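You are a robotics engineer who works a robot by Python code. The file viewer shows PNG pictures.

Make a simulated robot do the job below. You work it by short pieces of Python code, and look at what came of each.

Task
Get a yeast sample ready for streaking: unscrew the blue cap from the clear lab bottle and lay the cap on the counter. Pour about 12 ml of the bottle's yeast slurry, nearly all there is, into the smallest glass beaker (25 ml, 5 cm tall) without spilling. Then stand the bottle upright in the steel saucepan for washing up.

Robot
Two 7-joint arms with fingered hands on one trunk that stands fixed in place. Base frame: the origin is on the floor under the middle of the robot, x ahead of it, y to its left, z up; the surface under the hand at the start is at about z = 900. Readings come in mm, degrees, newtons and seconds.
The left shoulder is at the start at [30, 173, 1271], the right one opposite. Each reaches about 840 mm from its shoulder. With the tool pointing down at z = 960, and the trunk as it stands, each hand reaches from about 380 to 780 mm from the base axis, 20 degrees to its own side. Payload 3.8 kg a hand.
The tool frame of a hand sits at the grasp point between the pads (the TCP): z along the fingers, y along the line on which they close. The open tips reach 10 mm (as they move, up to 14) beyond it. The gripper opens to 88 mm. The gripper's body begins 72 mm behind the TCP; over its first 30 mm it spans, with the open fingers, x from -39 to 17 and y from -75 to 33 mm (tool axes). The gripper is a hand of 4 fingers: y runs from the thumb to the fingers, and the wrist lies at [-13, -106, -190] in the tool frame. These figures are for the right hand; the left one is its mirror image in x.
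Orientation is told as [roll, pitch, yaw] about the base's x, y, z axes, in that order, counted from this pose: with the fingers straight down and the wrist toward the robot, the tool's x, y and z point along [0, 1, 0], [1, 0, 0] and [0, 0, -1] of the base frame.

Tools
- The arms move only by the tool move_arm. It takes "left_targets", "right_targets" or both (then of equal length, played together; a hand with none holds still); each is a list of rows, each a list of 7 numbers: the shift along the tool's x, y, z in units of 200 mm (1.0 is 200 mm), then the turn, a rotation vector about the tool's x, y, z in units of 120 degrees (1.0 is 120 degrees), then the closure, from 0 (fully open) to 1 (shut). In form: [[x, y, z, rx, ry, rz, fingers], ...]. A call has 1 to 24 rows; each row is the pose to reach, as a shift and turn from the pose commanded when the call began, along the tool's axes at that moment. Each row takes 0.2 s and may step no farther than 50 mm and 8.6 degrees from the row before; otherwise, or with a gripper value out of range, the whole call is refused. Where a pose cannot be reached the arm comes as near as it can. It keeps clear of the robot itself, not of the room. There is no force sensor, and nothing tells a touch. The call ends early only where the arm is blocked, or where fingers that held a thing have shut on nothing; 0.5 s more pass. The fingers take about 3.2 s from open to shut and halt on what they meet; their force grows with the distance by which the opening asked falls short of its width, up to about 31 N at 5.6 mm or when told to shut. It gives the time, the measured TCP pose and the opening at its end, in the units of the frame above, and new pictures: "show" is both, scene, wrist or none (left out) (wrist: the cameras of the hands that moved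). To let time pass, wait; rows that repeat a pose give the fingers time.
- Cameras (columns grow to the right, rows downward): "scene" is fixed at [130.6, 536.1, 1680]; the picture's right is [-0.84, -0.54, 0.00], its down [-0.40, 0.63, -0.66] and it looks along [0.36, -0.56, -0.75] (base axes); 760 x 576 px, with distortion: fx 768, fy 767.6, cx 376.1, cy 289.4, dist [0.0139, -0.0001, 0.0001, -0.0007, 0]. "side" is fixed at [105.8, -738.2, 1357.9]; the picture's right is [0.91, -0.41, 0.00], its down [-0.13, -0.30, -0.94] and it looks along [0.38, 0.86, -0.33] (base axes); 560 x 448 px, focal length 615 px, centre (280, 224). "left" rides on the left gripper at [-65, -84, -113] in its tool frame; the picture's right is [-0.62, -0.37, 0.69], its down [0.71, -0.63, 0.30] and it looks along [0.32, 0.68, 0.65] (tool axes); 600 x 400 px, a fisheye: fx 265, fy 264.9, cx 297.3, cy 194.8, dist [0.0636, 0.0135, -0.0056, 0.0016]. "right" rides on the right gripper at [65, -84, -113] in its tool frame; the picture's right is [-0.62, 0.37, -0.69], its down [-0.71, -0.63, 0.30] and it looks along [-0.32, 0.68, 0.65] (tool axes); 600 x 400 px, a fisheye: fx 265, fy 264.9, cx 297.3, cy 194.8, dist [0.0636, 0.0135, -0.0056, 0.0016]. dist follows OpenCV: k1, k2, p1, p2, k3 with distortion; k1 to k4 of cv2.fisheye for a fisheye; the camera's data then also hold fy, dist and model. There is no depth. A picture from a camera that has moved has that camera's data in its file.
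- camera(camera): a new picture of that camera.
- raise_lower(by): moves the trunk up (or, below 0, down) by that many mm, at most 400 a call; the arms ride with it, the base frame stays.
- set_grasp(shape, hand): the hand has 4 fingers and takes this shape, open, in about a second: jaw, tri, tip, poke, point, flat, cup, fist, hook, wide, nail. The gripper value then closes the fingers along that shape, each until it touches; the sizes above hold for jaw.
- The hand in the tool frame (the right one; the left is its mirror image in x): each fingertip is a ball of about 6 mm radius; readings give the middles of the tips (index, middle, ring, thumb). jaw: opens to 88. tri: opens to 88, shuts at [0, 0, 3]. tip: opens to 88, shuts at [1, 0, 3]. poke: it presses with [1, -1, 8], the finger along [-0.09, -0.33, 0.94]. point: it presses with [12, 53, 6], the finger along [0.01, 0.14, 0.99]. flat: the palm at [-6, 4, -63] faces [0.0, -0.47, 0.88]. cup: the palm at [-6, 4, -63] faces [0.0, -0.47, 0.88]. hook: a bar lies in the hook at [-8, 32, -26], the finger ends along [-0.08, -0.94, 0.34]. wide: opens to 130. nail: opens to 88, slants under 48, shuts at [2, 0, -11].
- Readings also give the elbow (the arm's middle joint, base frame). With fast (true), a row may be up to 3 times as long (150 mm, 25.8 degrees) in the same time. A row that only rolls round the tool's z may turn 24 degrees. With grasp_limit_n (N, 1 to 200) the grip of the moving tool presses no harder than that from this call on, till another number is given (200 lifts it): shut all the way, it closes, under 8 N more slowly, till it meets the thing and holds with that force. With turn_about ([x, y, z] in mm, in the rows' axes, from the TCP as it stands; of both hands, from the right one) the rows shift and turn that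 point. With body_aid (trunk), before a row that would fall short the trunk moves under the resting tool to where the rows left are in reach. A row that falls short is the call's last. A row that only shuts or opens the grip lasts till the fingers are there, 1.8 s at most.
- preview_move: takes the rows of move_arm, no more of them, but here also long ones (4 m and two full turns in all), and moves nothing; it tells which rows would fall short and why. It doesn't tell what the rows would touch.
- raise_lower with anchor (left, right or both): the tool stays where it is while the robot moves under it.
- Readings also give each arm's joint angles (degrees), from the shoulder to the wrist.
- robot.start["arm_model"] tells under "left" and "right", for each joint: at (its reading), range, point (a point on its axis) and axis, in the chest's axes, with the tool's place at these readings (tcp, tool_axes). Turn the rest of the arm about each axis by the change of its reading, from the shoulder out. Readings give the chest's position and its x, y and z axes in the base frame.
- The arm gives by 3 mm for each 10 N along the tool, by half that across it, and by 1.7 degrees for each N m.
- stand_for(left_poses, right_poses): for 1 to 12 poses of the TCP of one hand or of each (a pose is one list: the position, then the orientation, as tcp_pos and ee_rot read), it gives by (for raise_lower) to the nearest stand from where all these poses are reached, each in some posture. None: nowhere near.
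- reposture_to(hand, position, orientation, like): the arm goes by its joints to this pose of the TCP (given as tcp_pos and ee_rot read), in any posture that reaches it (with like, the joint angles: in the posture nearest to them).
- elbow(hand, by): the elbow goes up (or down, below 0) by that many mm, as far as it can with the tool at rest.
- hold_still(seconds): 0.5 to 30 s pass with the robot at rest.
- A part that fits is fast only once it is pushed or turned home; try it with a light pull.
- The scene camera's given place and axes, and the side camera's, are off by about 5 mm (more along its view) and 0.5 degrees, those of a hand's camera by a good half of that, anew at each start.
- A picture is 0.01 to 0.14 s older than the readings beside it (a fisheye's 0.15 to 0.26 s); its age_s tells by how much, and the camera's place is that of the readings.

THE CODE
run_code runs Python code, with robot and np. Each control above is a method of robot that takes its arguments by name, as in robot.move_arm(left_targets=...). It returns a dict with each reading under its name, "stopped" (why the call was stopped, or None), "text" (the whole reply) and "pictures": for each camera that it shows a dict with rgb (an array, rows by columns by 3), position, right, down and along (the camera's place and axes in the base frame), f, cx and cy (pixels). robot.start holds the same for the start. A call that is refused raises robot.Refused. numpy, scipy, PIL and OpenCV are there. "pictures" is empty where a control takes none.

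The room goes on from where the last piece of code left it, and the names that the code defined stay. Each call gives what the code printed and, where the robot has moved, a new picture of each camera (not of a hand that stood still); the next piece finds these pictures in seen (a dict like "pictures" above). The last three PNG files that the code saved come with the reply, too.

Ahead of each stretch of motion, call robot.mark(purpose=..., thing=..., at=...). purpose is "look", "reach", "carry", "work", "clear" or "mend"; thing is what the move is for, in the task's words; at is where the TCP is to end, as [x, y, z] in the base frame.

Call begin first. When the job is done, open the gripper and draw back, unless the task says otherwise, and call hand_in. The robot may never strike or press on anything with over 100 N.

Request:
begin()

```text
The code runs in /workdir/runs/start0.
t: 0.0
left_tcp_pos: [566.8, 243.3, 1238.4]
left_ee_rot: [0.0, 0.0, 0.0]
left_gripper_width: 87.4
left_shape: jaw
left_fingertips: [[-5.8, 49.2, 2.2], [9.2, 50.4, 3.1], [23.0, 50.3, 0.2], [-0.3, -50.2, 0.0]]
left_joint angles: [2.3, 21.7, -1.2, 96.5, -32.0, 26.0, 14.5]
left_elbow: [183.4, 276.9, 1539.1]
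right_tcp_pos: [510.4, -248.3, 1248.4]
right_ee_rot: [0.1, 0.0, 0.1]
right_gripper_width: 87.6
right_shape: jaw
right_fingertips: [[5.0, 49.8, 1.7], [-9.0, 50.6, 2.7], [-22.7, 50.2, 0.0], [0.0, -50.6, 0.9]]
right_joint angles: [6.2, 11.9, 2.7, 108.6, -36.4, 24.2, 18.3]
right_elbow: [129.9, -286.1, 1561.1]
trunk travel left (down, up): [-278.0, 312.0]
chest position: [-0.0, 0.6, 1272.4]
chest axes: [[1.0, -0.0002, -0.0003], [0.0002, 1.0, 0.0], [0.0003, 0.0, 1.0]]
at 0 s; pictures: scene, right, left, side
```

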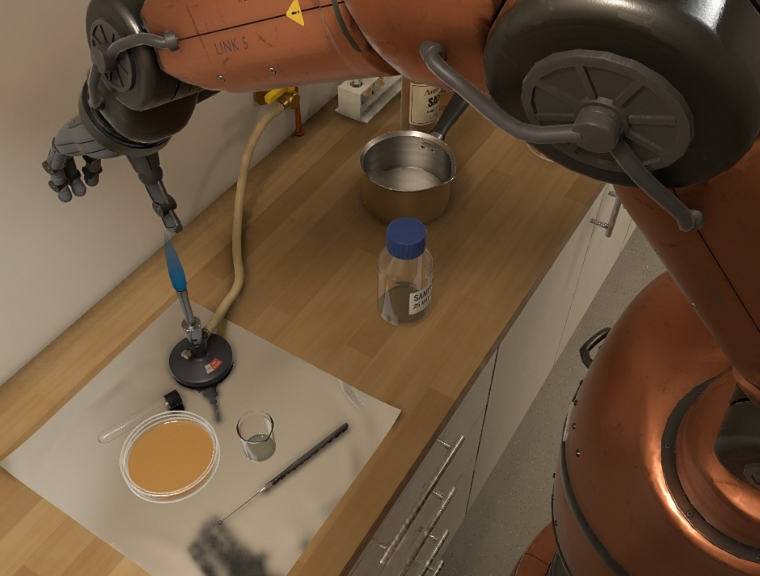

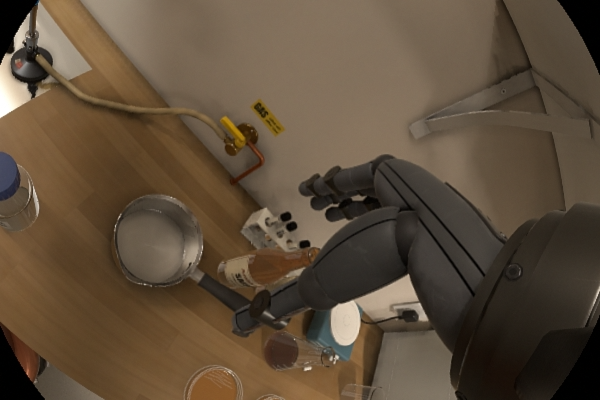

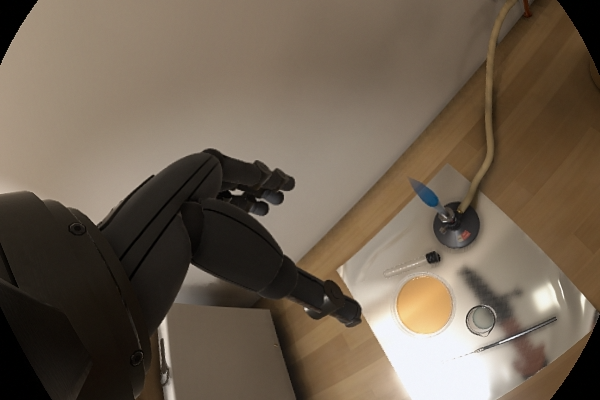

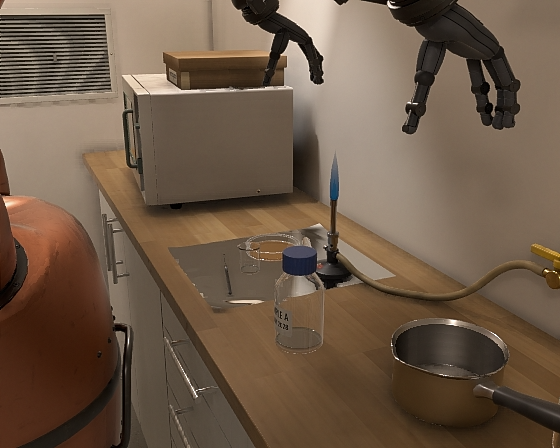

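```python
import pprint, cv2
from PIL import Image
s=robot.start
for k,v in s.items():
    if k not in('pictures','text'): print(k,v)
for k,v in s['pictures'].items():
    print(k,{a:b for a,b in v.items() if a!='rgb'})
def crop(p,box,sc,name):
    im=Image.fromarray(p['rgb']).crop(box)
    im=im.resize((im.width*sc,im.height*sc),Image.BICUBIC); im.save(name)
P=s['pictures']
crop(P['scene'],(340,110,480,340),5,'a.png')
crop(P['side'],(220,220,360,370),7,'b.png')
crop(P['scene'],(200,380,320,490),8,'c.png')
```

```text
stopped None
t 0.0
left_tcp_pos [566.8, 243.3, 1238.4]
left_ee_rot [0.0, 0.0, 0.0]
left_gripper_width 87.4
left_shape jaw
left_fingertips [[-5.8, 49.2, 2.2], [9.2, 50.4, 3.1], [23.0, 50.3, 0.2], [-0.3, -50.2, 0.0]]
left_joint angles [2.3, 21.7, -1.2, 96.5, -32.0, 26.0, 14.5]
left_elbow [183.4, 276.9, 1539.1]
right_tcp_pos [510.4, -248.3, 1248.4]
right_ee_rot [0.1, 0.0, 0.1]
right_gripper_width 87.6
right_shape jaw
right_fingertips [[5.0, 49.8, 1.7], [-9.0, 50.6, 2.7], [-22.7, 50.2, 0.0], [0.0, -50.6, 0.9]]
right_joint angles [6.2, 11.9, 2.7, 108.6, -36.4, 24.2, 18.3]
right_elbow [129.9, -286.1, 1561.1]
trunk travel left (down, up) [-278.0, 312.0]
chest position [-0.0, 0.6, 1272.4]
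chest axes [[1.0, -0.0002, -0.0003], [0.0002, 1.0, 0.0], [0.0003, 0.0, 1.0]]
arm_model {'left': {'at': [2.27, 21.72, -1.19, 96.49, -32.02, 25.96, 14.52], 'range': [[-129.0, 129.0], [-84.0, 118.0], [-147.0, 147.0], [2.0, 147.0], [-164.0, 164.0], [-115.0, 115.0], [-172.0, 172.0]], 'point': [[29.7, 119.2, -148.3], [29.7, 173.4, 0.3], [65.4, 205.6, 84.2], [181.7, 278.0, 267.0], [282.2, 279.0, 252.1], [460.3, 256.8, 158.4], [502.4, 256.7, 102.5]], 'axis': [[-0.0003, 0.3429, 0.9394], [-0.0396, 0.9386, -0.3426], [-0.3696, -0.3324, -0.8677], [-0.0589, 0.9403, -0.3351], [-0.8797, 0.1099, 0.4628], [0.2003, 0.968, 0.151], [-0.6021, 0.0001, 0.7984]], 'slides': [False, False, False, False, False, False, False], 'tcp': [566.2, 244.1, -31.4], 'tool_axes': [[0.0001, 1.0, 0.0], [1.0, -0.0001, 0.0003], [0.0003, 0.0, -1.0]]}, 'right': {'at': [6.21, 11.93, 2.71, 108.64, -36.41, 24.21, 18.32], 'range': [[-129.0, 129.0], [-84.0, 118.0], [-147.0, 147.0], [2.0, 147.0], [-164.0, 164.0], [-115.0, 115.0], [-172.0, 172.0]], 'point': [[29.7, -119.2, -148.3], [29.7, -173.4, 0.3], [49.5, -207.9, 88.4], [130.5, -287.8, 286.5], [230.4, -287.4, 267.7], [404.4, -261.3, 167.8], [446.5, -261.3, 111.9]], 'axis': [[0.0003, 0.3429, -0.9394], [0.1081, 0.9339, 0.3409], [0.2052, -0.3565, 0.9115], [0.062, 0.9342, 0.3514], [0.8599, 0.1287, -0.4939], [-0.2508, 0.9494, -0.1892], [0.602, -0.0001, -0.7985]], 'slides': [False, False, False, False, False, False, False], 'tcp': [510.4, -248.8, -22.0], 'tool_axes': [[0.0002, 1.0, 0.0], [1.0, -0.0002, 0.0003], [0.0003, 0.0, -1.0]]}}
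scene {'position': array([ 130.6,  536.1, 1680. ]), 'right': array([-0.8431, -0.5378,  0.    ]), 'down': array([-0.4038,  0.6331, -0.6604]), 'along': array([ 0.3551, -0.5568, -0.7509]), 'f': 768.0, 'cx': 376.1, 'cy': 289.4, 'fy': 767.6, 'dist': array([ 0.0139, -0.0001,  0.0001, -0.0007,  0.    ]), 'model': 'radial', 'age_s': 0.109}
right {'position': array([ 426.8, -183.2, 1360.4]), 'right': array([ 0.3691, -0.62  ,  0.6924]), 'down': array([-0.6303, -0.7145, -0.3037]), 'along': array([ 0.6829, -0.3244, -0.6545]), 'f': 265.0, 'cx': 297.3, 'cy': 194.8, 'fy': 264.9, 'dist': array([ 0.0636,  0.0135, -0.0056,  0.0016]), 'model': 'fisheye', 'age_s': 0.241}
left {'position': array([ 482.7,  178.6, 1351.6]), 'right': array([-0.3687, -0.6206, -0.692 ]), 'down': array([-0.6312,  0.7137, -0.3038]), 'along': array([ 0.6824,  0.3248, -0.6548]), 'f': 265.0, 'cx': 297.3, 'cy': 194.8, 'fy': 264.9, 'dist': array([ 0.0636,  0.0135, -0.0056,  0.0016]), 'model': 'fisheye', 'age_s': 0.17}
side {'position': array([ 105.8, -738.2, 1357.9]), 'right': array([ 0.9133, -0.4072,  0.    ]), 'down': array([-0.1344, -0.3014, -0.944 ]), 'along': array([ 0.3844,  0.8622, -0.33  ]), 'f': 615.4, 'cx': 280.0, 'cy': 224.0, 'age_s': 0.122}
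at 0 s; pictures: a.png, b.png, c.png
```

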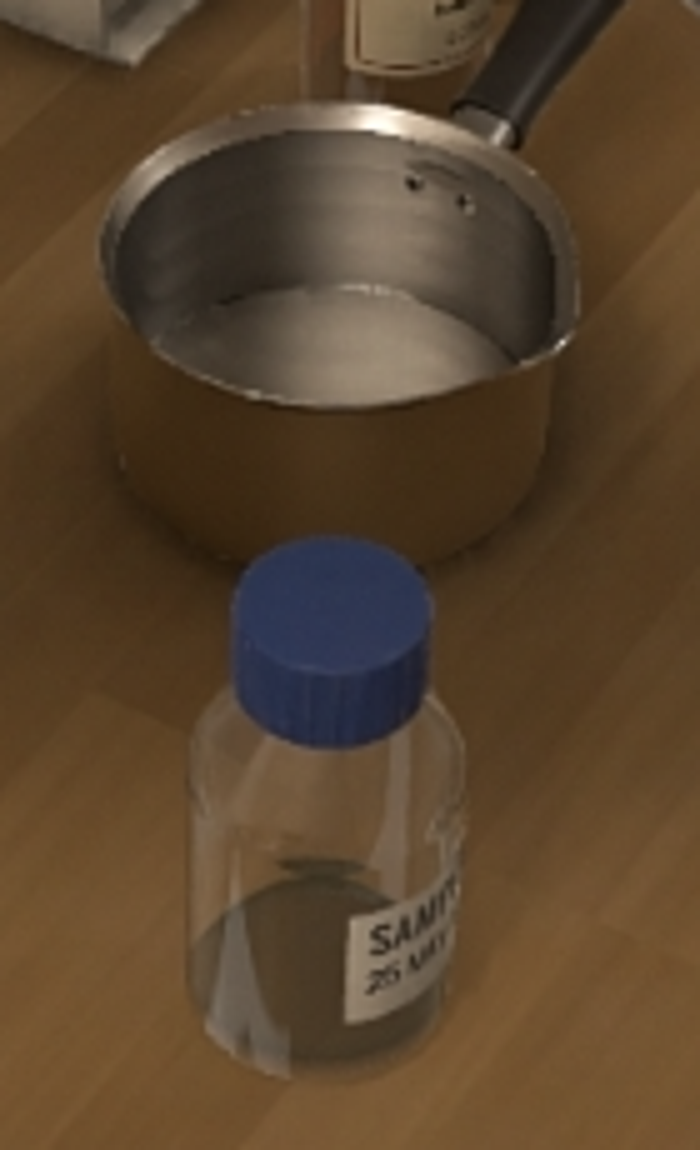

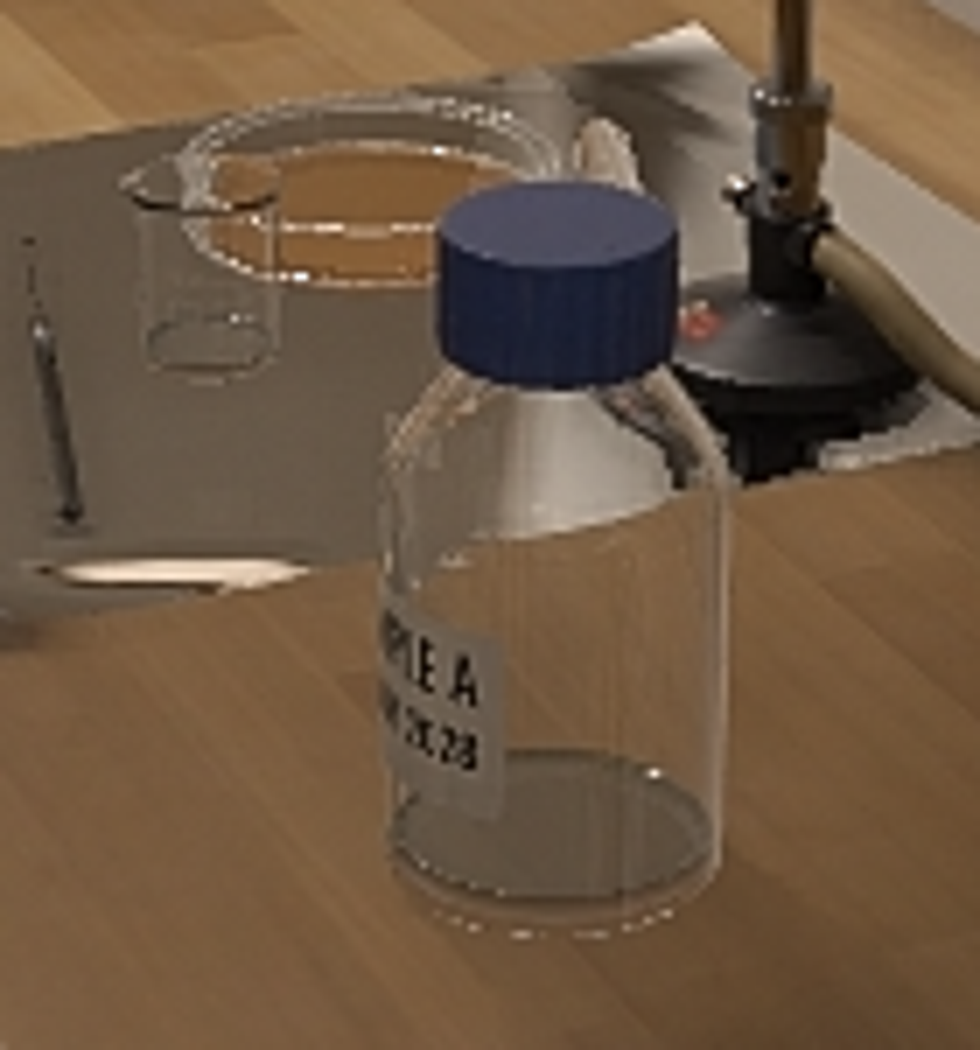

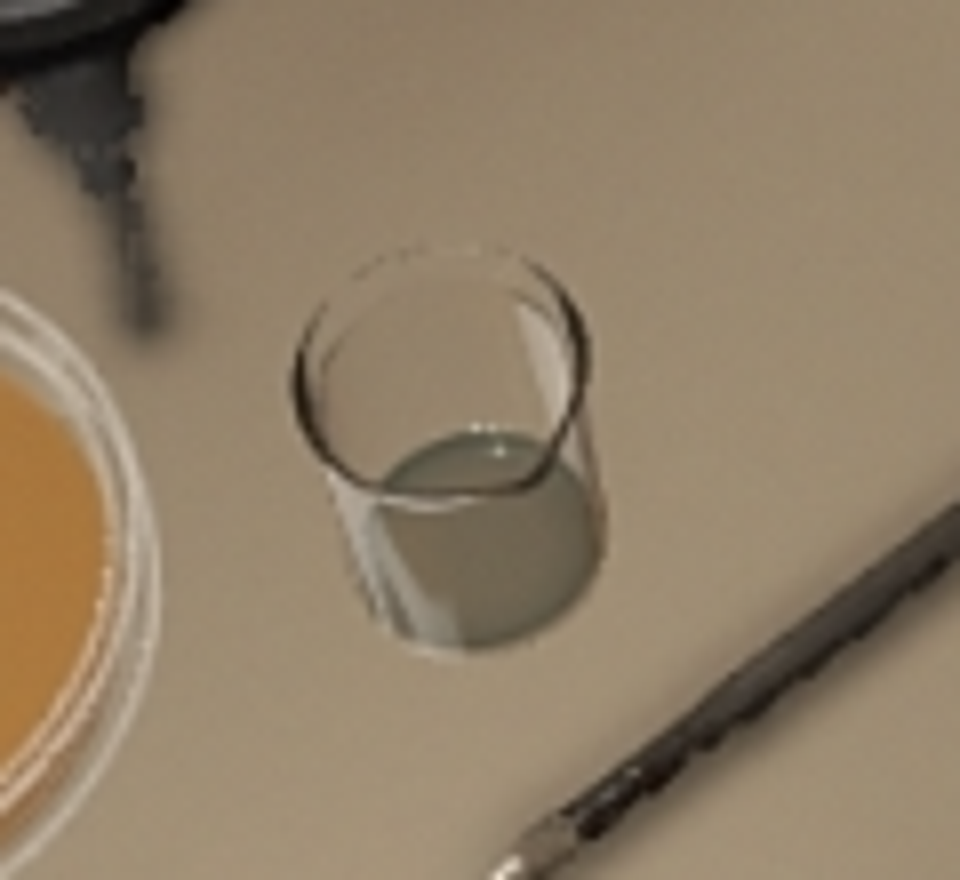

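```python
from scipy.spatial.transform import Rotation as Ro
from scipy.optimize import least_squares
def Kof(p): return np.array([[p['f'],0,p['cx']],[0,p.get('fy',p['f']),p['cy']],[0,0,1.]])
def Rof(p):
    R=np.array([p['right'],p['down'],p['along']],float)
    u,_,vt=np.linalg.svd(R); return u@vt
def ray(p,uv):
    pt=np.array(uv,float).reshape(1,1,2)
    if p.get('model')=='fisheye': n=cv2.fisheye.undistortPoints(pt,Kof(p),np.array(p['dist'],float))
    else: n=cv2.undistortPoints(pt,Kof(p),np.array(p.get('dist',np.zeros(5)),float))
    d=Rof(p).T@np.array([*n.ravel(),1.]); return np.array(p['position'],float),d/np.linalg.norm(d)
def proj(p,X):
    X=np.atleast_2d(np.array(X,float)); c=(X-p['position'])@Rof(p).T
    if p.get('model')=='fisheye':
        r=np.hypot(c[:,0],c[:,1]); th=np.arctan2(r,c[:,2]); k=p['dist']
        td=th*(1+k[0]*th**2+k[1]*th**4+k[2]*th**6+k[3]*th**8)
        return np.c_[p['cx']+p['f']*td*c[:,0]/r,p['cy']+p['fy']*td*c[:,1]/r]
    uv,_=cv2.projectPoints(c,np.zeros(3),np.zeros(3),Kof(p),np.array(p.get('dist',np.zeros(5)),float)); return uv.reshape(-1,2)
def tri(*obs):
    A=np.zeros((3,3));b=np.zeros(3);rs=[ray(*o) for o in obs]
    for o,d in rs:
        M=np.eye(3)-np.outer(d,d);A+=M;b+=M@o
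    X=np.linalg.solve(A,b)
    return X.round(1),[round(float(np.linalg.norm(np.cross(X-o,d))),1) for o,d in rs]
def onz(p,uv,z):
    o,d=ray(p,uv); return (o+d*(z-o[2])/d[2]).round(1)
def un(box,sc,uv): return (box[0]+(uv[0]+.5)/sc-.5,box[1]+(uv[1]+.5)/sc-.5)
sc_,sd_=P['scene'],P['side']
A=lambda uv:un((340,110),5,uv);B=lambda uv:un((220,220),7,uv);C=lambda uv:un((200,380),8,uv)
print('cap top',tri((sc_,A((332,605))),(sd_,B((559,224)))))
print('liquid',tri((sc_,A((318,970))),(sd_,B((552,825)))))
print('beaker top',tri((sc_,C((440,368))),(sd_,B((207,183)))))
print('beaker bot',tri((sc_,C((485,540))),(sd_,B((210,348)))))
print('flame tip',tri((sc_,(166,233)),(sd_,(335,150)),(P['left'],(408,178))))
print('burner top',tri((sc_,(181,290)),(sd_,(334,201)),(P['left'],(437,205))))
print('pan rim',tri((sc_,A((340,255))),(sd_,(450,349)),(P['right'],(158,240))))
print('foil corner',tri((sc_,(401,411)),(sd_,(213,309))))
print('foil corner',tri((sc_,(2,463)),(sd_,(319,223)),(P['left'],(337,268))))
crop(P['left'],(380,160,600,400),4,'a.png')
crop(P['right'],(0,130,260,400),4,'b.png')
crop(P['side'],(370,290,560,448),5,'c.png')
```

```text
cap top (array([ 450.5,  -32.2, 1043.8]), [0.9, 0.9])
liquid (array([450.4, -32.4, 910.4]), [0.8, 0.8])
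beaker top (array([479.1, 235. , 952.7]), [0.7, 0.7])
beaker bot (array([478.6, 234.4, 906.4]), [0.5, 0.5])
flame tip (array([ 616.6,  177.9, 1127.5]), [2.2, 1.5, 1.9])
burner top (array([ 617.2,  177.3, 1036. ]), [1.0, 1.6, 2.3])
pan rim (array([ 557.9, -222.3,  968.9]), [3.5, 3.4, 6.2])
foil corner (array([367.7, 108.5, 907.5]), [1.1, 1.1])
foil corner (array([711.3, 404.1, 908.9]), [3.2, 1.4, 4.1])
at 0 s; pictures: a.png, b.png, c.png
```

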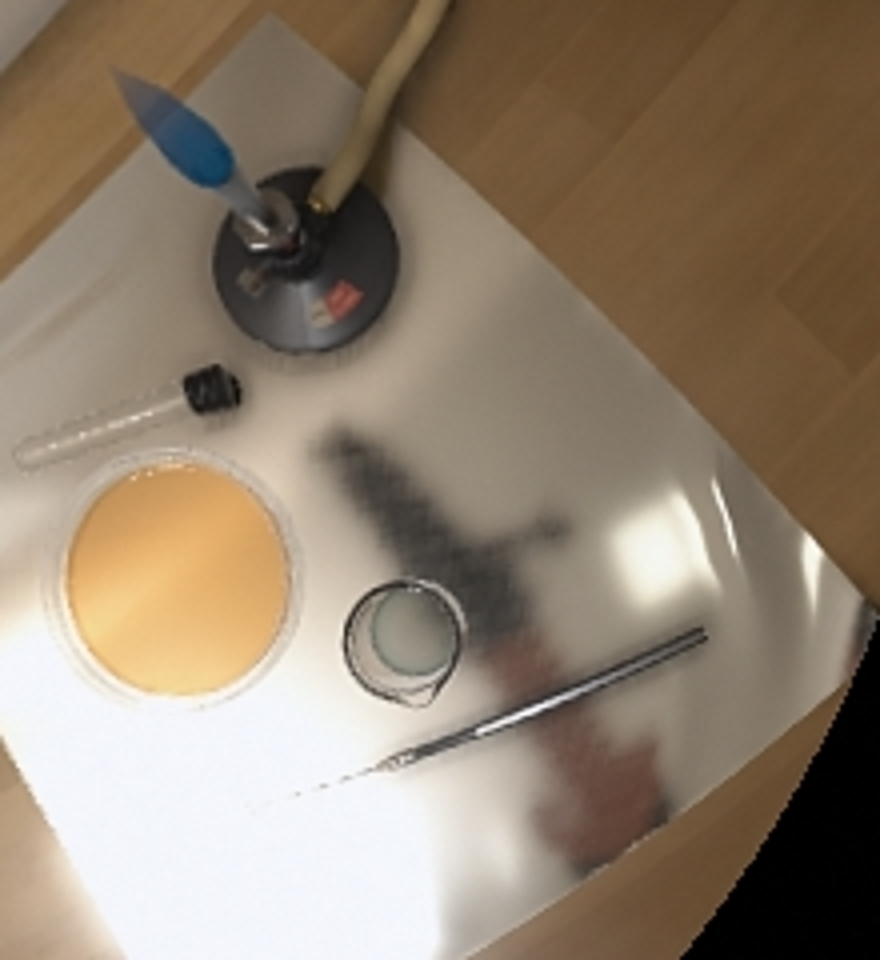

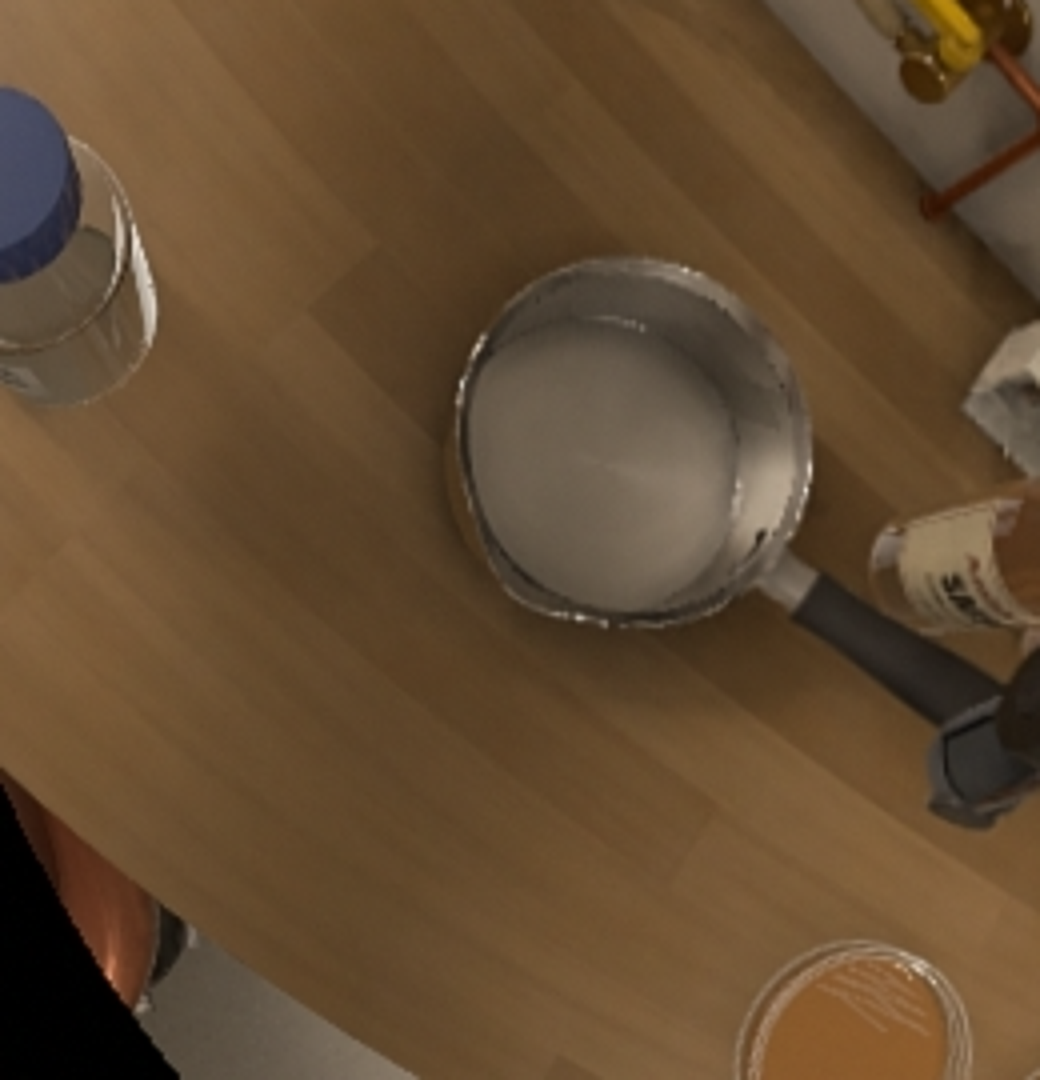

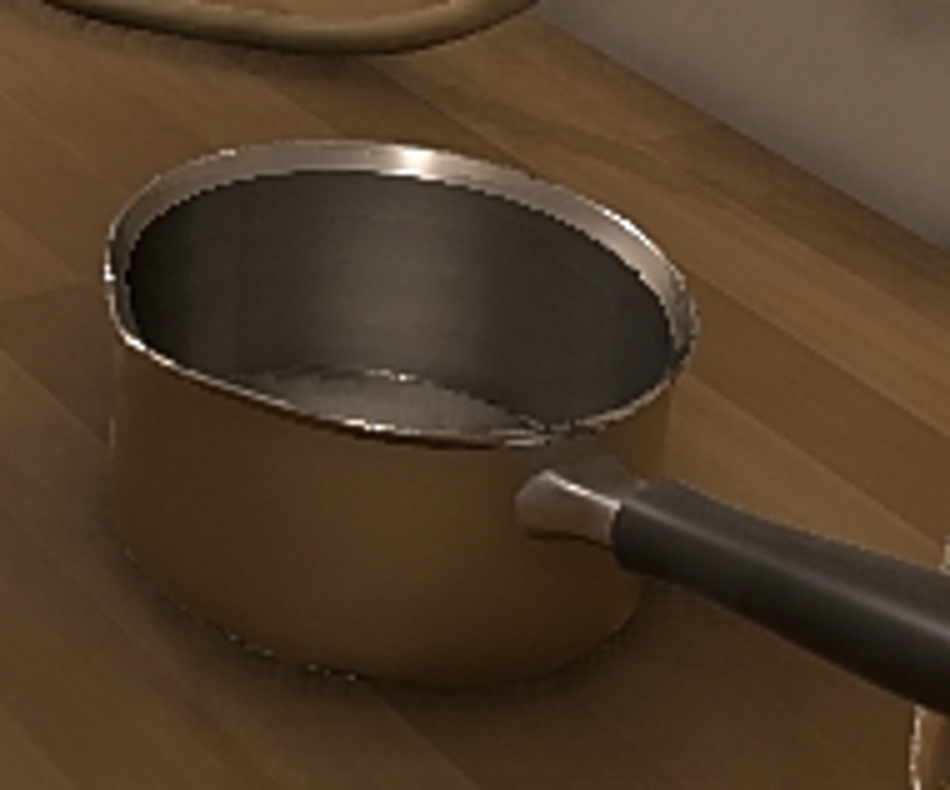

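```python
def fitc(obs,x0,fixz=None):
    def res(x):
        z=x[2] if fixz is None else fixz
        r=[]
        for p,pts in obs:
            th=np.linspace(0,2*np.pi,1440)
            uv=proj(p,np.c_[x[0]+x[3]*np.cos(th),x[1]+x[3]*np.sin(th),np.full_like(th,z)])
            for q in pts:
                r.append(cv2.pointPolygonTest((uv*10).astype(np.float32),(float(q[0]*10),float(q[1]*10)),True)/10)
        return r
    f=least_squares(res,x0,diff_step=1e-4,x_scale=1.);return f.x.round(1),np.abs(f.fun).max().round(2)
L=lambda uv:un((380,160),4,uv);Rr=lambda uv:un((0,130),4,uv);D=lambda uv:un((370,290),5,uv)
m=lambda f,l:[f(u) for u in l]
print('pan',fitc([(sc_,m(A,[(100,255),(140,165),(230,115),(340,100),(450,120),(540,180),(150,350),(240,397),(340,408)])),
 (sd_,m(D,[(225,153),(340,140),(480,160),(620,217),(695,320),(640,407),(500,445),(370,432)])),
 (P['right'],m(Rr,[(456,410),(490,325),(560,268),(630,256),(720,287),(790,370),(812,470),(780,560),(690,620),(610,628)]))],[558,-222,970,70]))
print('cap',fitc([(sc_,m(A,[(232,605),(332,536),(432,605),(332,673),(262,555),(402,555)])),(sd_,m(B,[(438,226),(559,181),(680,222),(559,267)]))],[450,-32,1044,24]))
print('cap bot',fitc([(sc_,m(A,[(236,690),(330,748),(270,732),(395,728)])),(sd_,m(B,[(442,350),(559,390),(675,345),(490,380),(630,379)]))],[450,-32,1020,24]))
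print('beaker',fitc([(sc_,m(C,[(291,385),(318,308),(380,262),(460,244),(540,265),(590,350),(330,465),(400,496)])),(sd_,m(B,[(280,185),(207,210),(207,157)])),
 (P['left'],m(L,[(343,640),(362,595),(405,578),(450,600),(463,640),(365,687)]))],[479,235,953,18]))
print('beaker left only',fitc([(P['left'],m(L,[(343,640),(362,595),(405,578),(450,600),(463,640),(365,687)]))],[479,235,953,18],951))
print('bottle base',fitc([(sc_,m(A,[(192,1010),(240,1062),(310,1082),(390,1062),(440,1005)])),(sd_,m(B,[(392,870),(440,918),(525,935),(600,934),(670,915),(722,865)]))],[450,-32,903,35]))
def overlay(p,circs,box,sc,name,pts=()):
    im=np.array(Image.fromarray(p['rgb']).crop(box).resize(((box[2]-box[0])*sc,(box[3]-box[1])*sc),Image.BICUBIC))
    f=lambda X:((proj(p,X)+.5-np.array(box[:2]))*sc-.5)
    for c in circs:
        if len(c)==4:
            th=np.linspace(0,2*np.pi,60); c=np.c_[c[0]+c[3]*np.cos(th),c[1]+c[3]*np.sin(th),np.full_like(th,c[2])]
        for q in f(c): cv2.circle(im,tuple(int(round(a)) for a in q),1,(0,255,0),-1)
    for X in pts:
        cv2.drawMarker(im,tuple(int(round(a)) for a in f(X)[0]),(255,0,0),cv2.MARKER_CROSS,10)
    Image.fromarray(im).save(name)
R0=np.array([[0,1,0],[1,0,0],[0,0,-1.]]).T
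def Rm(rpy): return Ro.from_euler('xyz',rpy,degrees=True).as_matrix()@R0
def rpy(R): return Ro.from_matrix(R@R0.T).as_euler('xyz',degrees=True)
def tips(r,h): return np.array(r[h+'_tcp_pos'])+np.array(r[h+'_fingertips'])@Rm(r[h+'_ee_rot']).T
overlay(sc_,[],(20,90,220,250),5,'a.png',tips(s,'left'))
overlay(sd_,[],(230,0,560,160),4,'b.png',list(tips(s,'left'))+list(tips(s,'right')))
overlay(P['right'],[(450.5,-32.2,1043.8,24),(450.5,-32.2,903,35)],(0,130,100,260),7,'c.png')
```

```text
pan (array([ 557.6, -221.8,  973.1,   69.5]), np.float64(3.29))
cap (array([ 450.7,  -32.5, 1044.3,   23.6]), np.float64(0.89))
cap bot (array([ 450.6,  -32.7, 1018.6,   22.8]), np.float64(1.03))
beaker (array([480.9, 236. , 953.2,  20.1]), np.float64(2.46))
beaker left only (array([483.8, 238.1, 953. ,  20.2]), np.float64(0.09))
bottle base (array([451.3, -33. , 903.9,  33.6]), np.float64(1.34))
at 0 s; pictures: a.png, b.png, c.png
```

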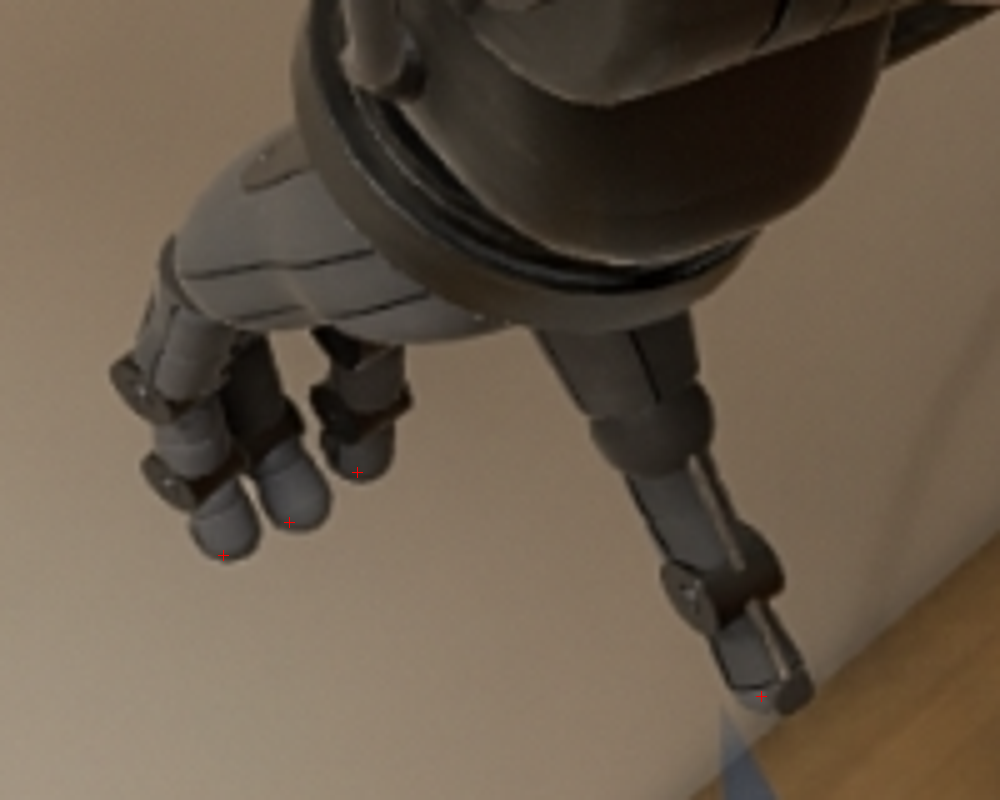

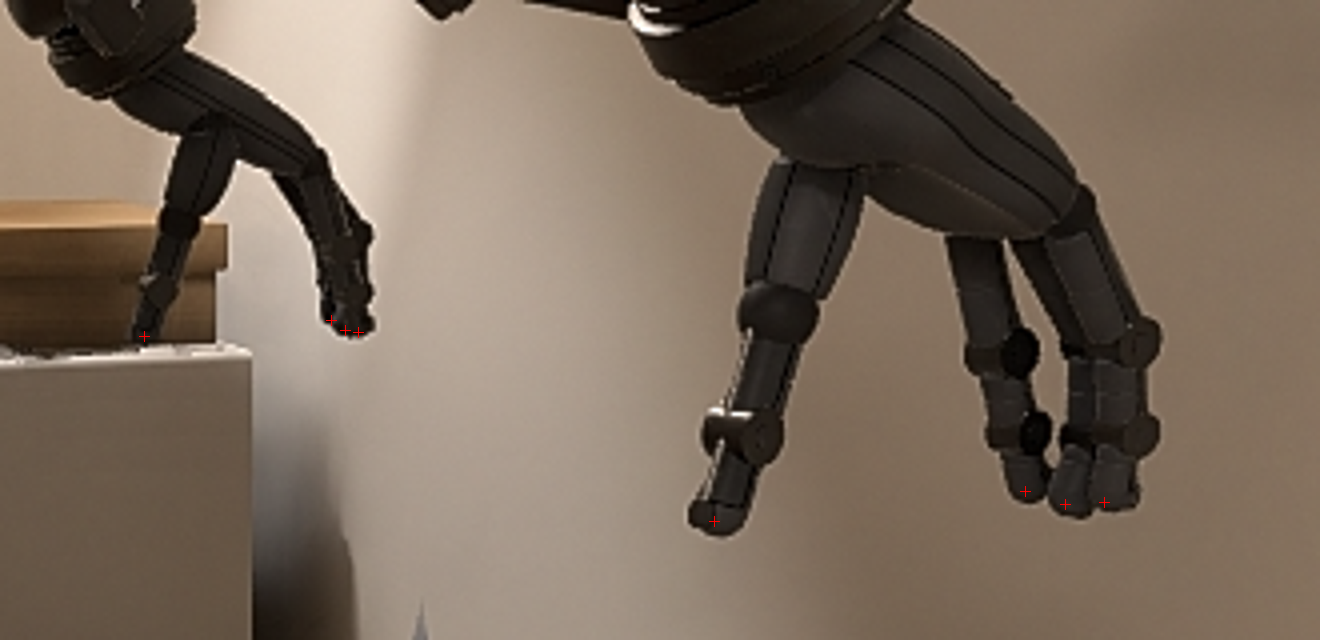

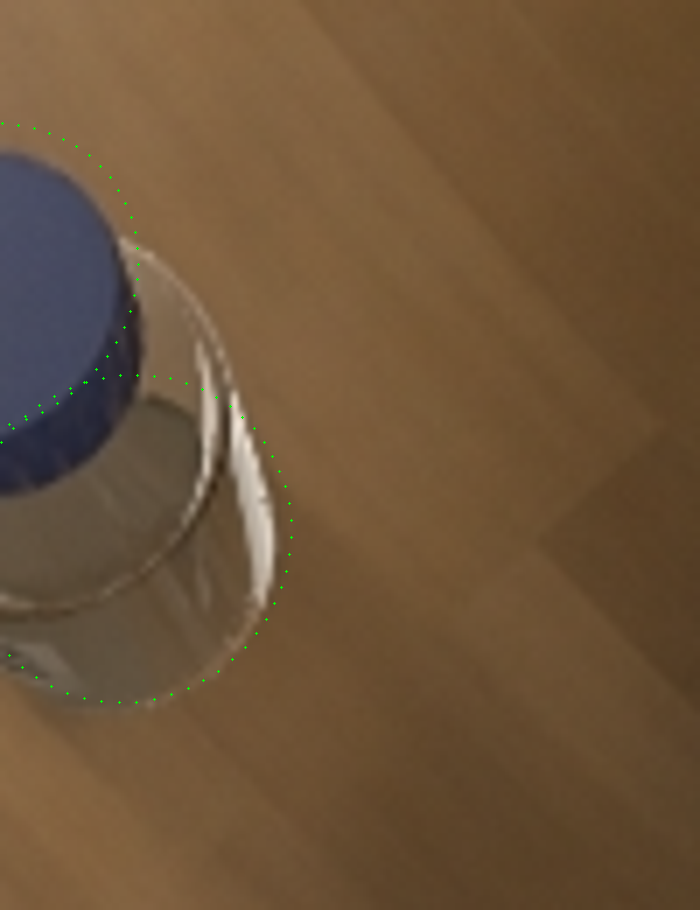

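```python
def avg(cam,n=4):
    ps=[robot.camera(camera=cam)['pictures'][cam] for _ in range(n)]
    p=dict(ps[-1]); p['rgb']=np.mean([q['rgb'].astype(float) for q in ps],0).round().astype(np.uint8); return p
def grid(p,box,sc,name,step=10,gam=1.0,pts=()):
    a=(255*(p['rgb']/255.)**gam).astype(np.uint8)
    im=np.array(Image.fromarray(a).crop(box).resize(((box[2]-box[0])*sc,(box[3]-box[1])*sc),Image.BICUBIC))
    for X in pts:
        q=((proj(p,X)+.5-np.array(box[:2]))*sc-.5)[0]
        cv2.drawMarker(im,tuple(int(round(a)) for a in q),(0,255,0),cv2.MARKER_CROSS,12,2)
    Image.fromarray(im).save(name)
grid(P['left'],(170,130,380,340),5,'a.png',gam=.55,pts=tips(s,'left'))
grid(P['right'],(215,135,425,345),5,'b.png',gam=.6,pts=tips(s,'right'))
grid(P['side'],(380,0,540,145),7,'c.png',gam=.55,pts=tips(s,'right'))
print('wall', [onz(sc_,u,902) for u in [(0,386),(120,283),(225,195),(330,103)]])
print('edge', [onz(sc_,u,902) for u in [(330,576),(480,362),(590,203)]])
def onx(p,uv,x):
    o,d=ray(p,uv); return (o+d*(x-o[0])/d[0]).round(1)
print('bracket',[onx(P['right'],u,785) for u in [(415,130),(530,72),(505,5),(560,190)]])
print('loop',onz(sc_,(347,426),905),onz(sc_,(220,523),905),'petri',onz(sc_,(170,455),915))
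print('sanit',onz(P['right'],(228,272),905),'petri2',onz(P['right'],(213,392),910), 'microwave',onz(sd_,(176,208),902),onz(sd_,(293,197),902))
print('hose',[onz(sc_,u,908) for u in [(238,285),(238,230)]])
```

```text
wall [array([798.4, 335.2, 902. ]), array([797.5, 136.2, 902. ]), array([793.2, -78.3, 902. ]), array([ 793.9, -357.1,  902. ])]
edge [array([329.7, 310.8, 902. ]), array([324.7,  -8.8, 902. ]), array([ 321.3, -358.1,  902. ])]
bracket [array([ 785. , -334.4, 1275. ]), array([ 785. , -327.8, 1446.4]), array([ 785. , -242. , 1450.3]), array([ 785. , -525.4, 1446.3])]
loop [411.9 157.8 905. ] [459.2 327.9 905. ] petri [553.7 299.2 915. ]
sanit [ 616.9 -364.5  905. ] petri2 [ 415.8 -458.3  910. ] microwave [454.4 663.  902. ] [752.9 631.2 902. ]
hose [array([656.5,  56.9, 908. ]), array([723.9, -25.5, 908. ])]
at 0 s; pictures: a.png, b.png, c.png
```

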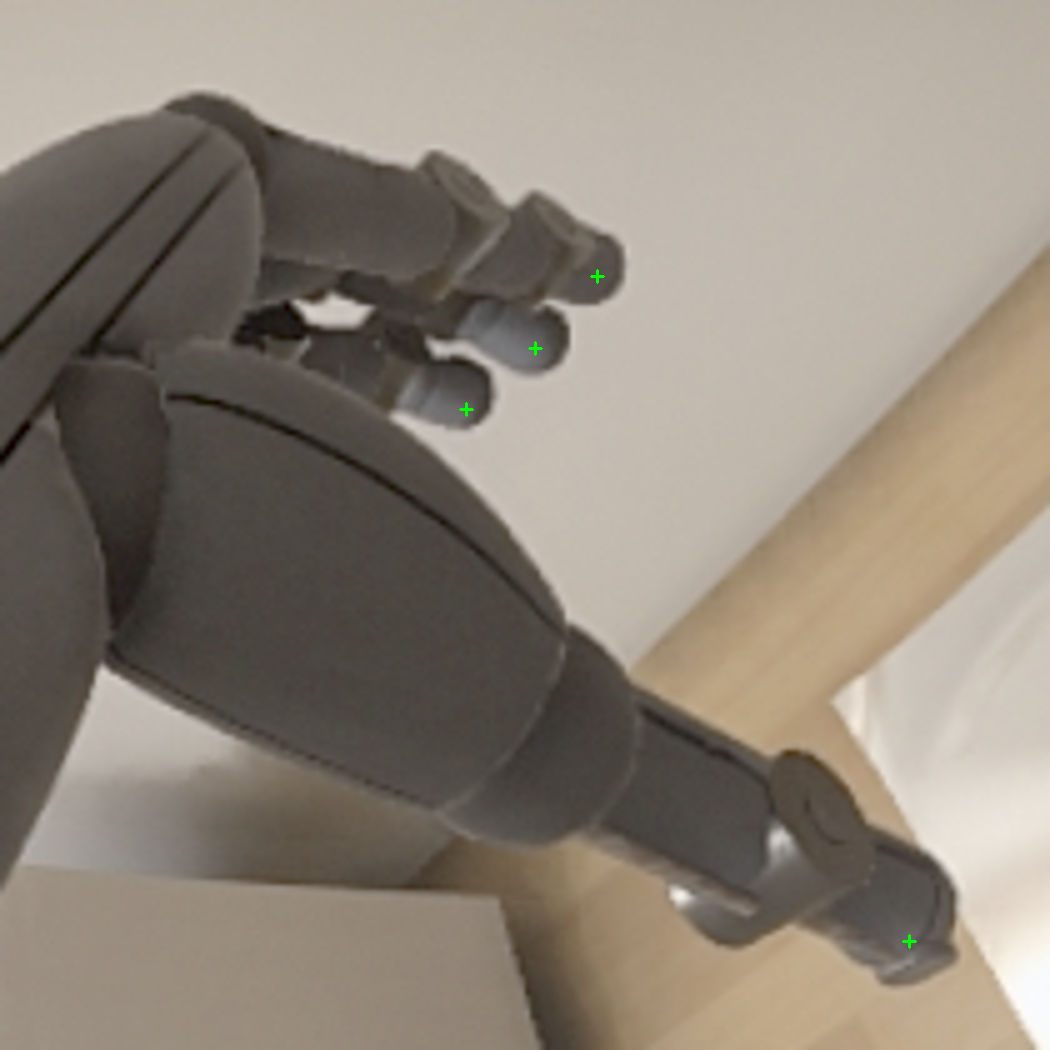

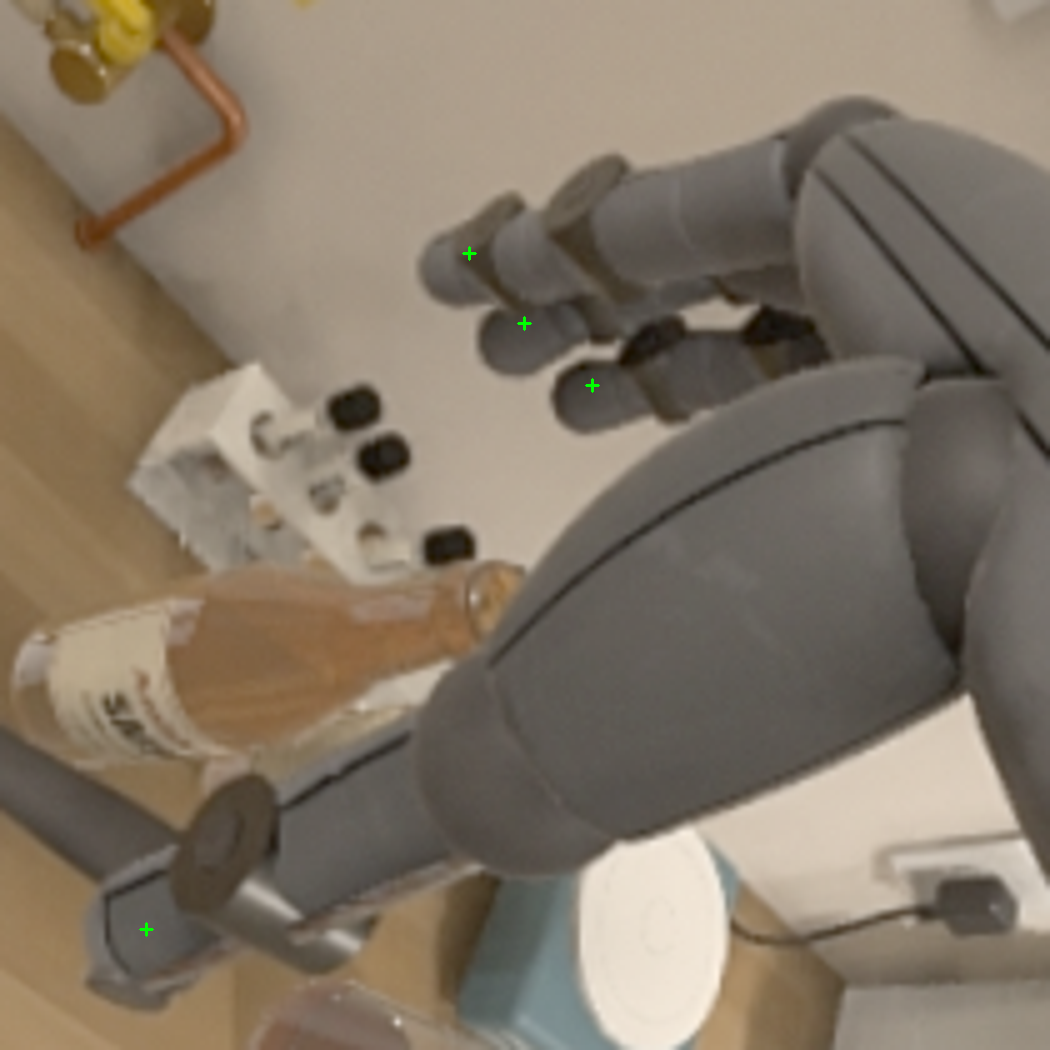

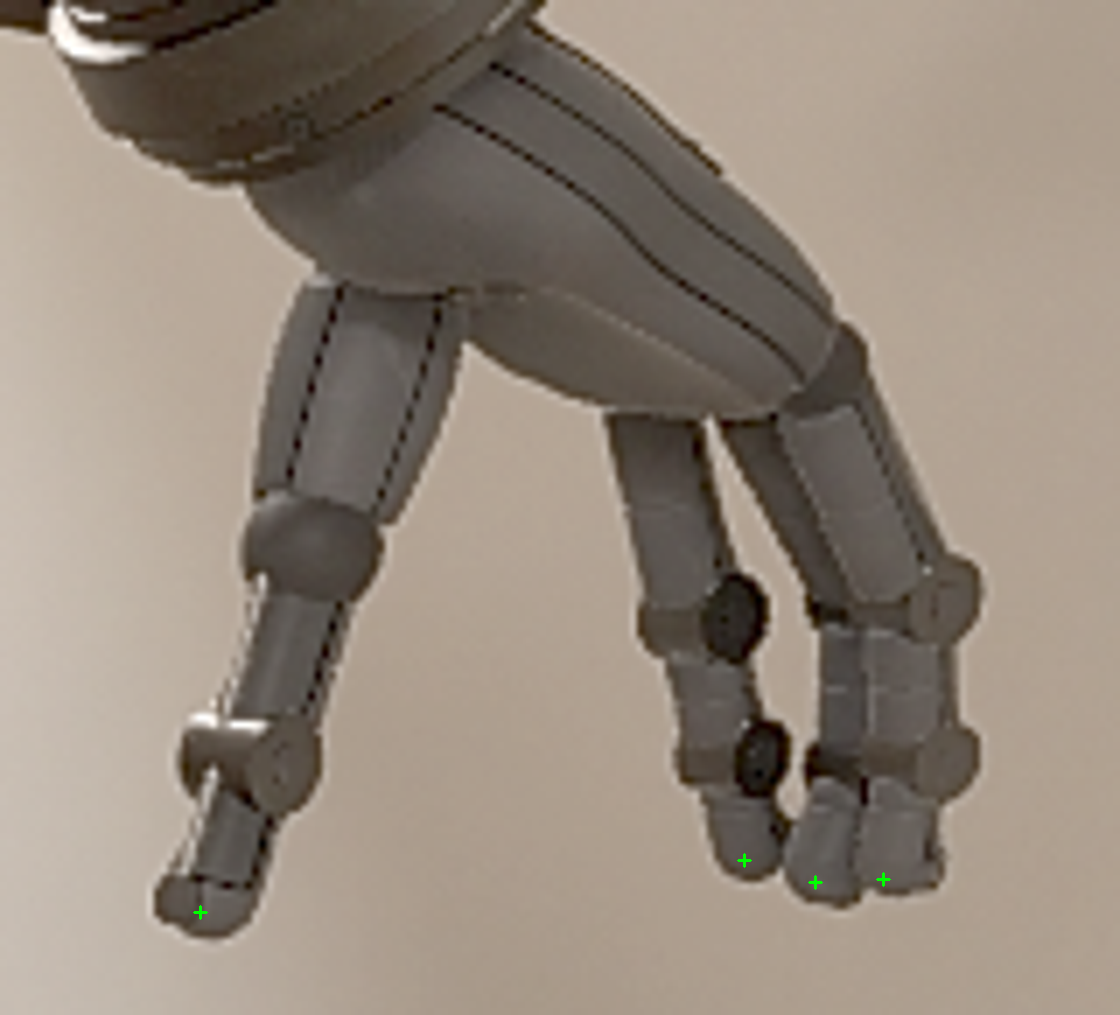

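```python
P0={c:avg(c) for c in ['scene','side','left','right']}
grid(P0['scene'],(0,220,420,576),3,'a.png',gam=.8)
grid(P0['side'],(160,140,410,330),5,'b.png',gam=.8)
grid(P0['left'],(330,150,600,400),5,'c.png',gam=1)
```

```text
at 0 s; pictures: a.png, b.png, c.png
```

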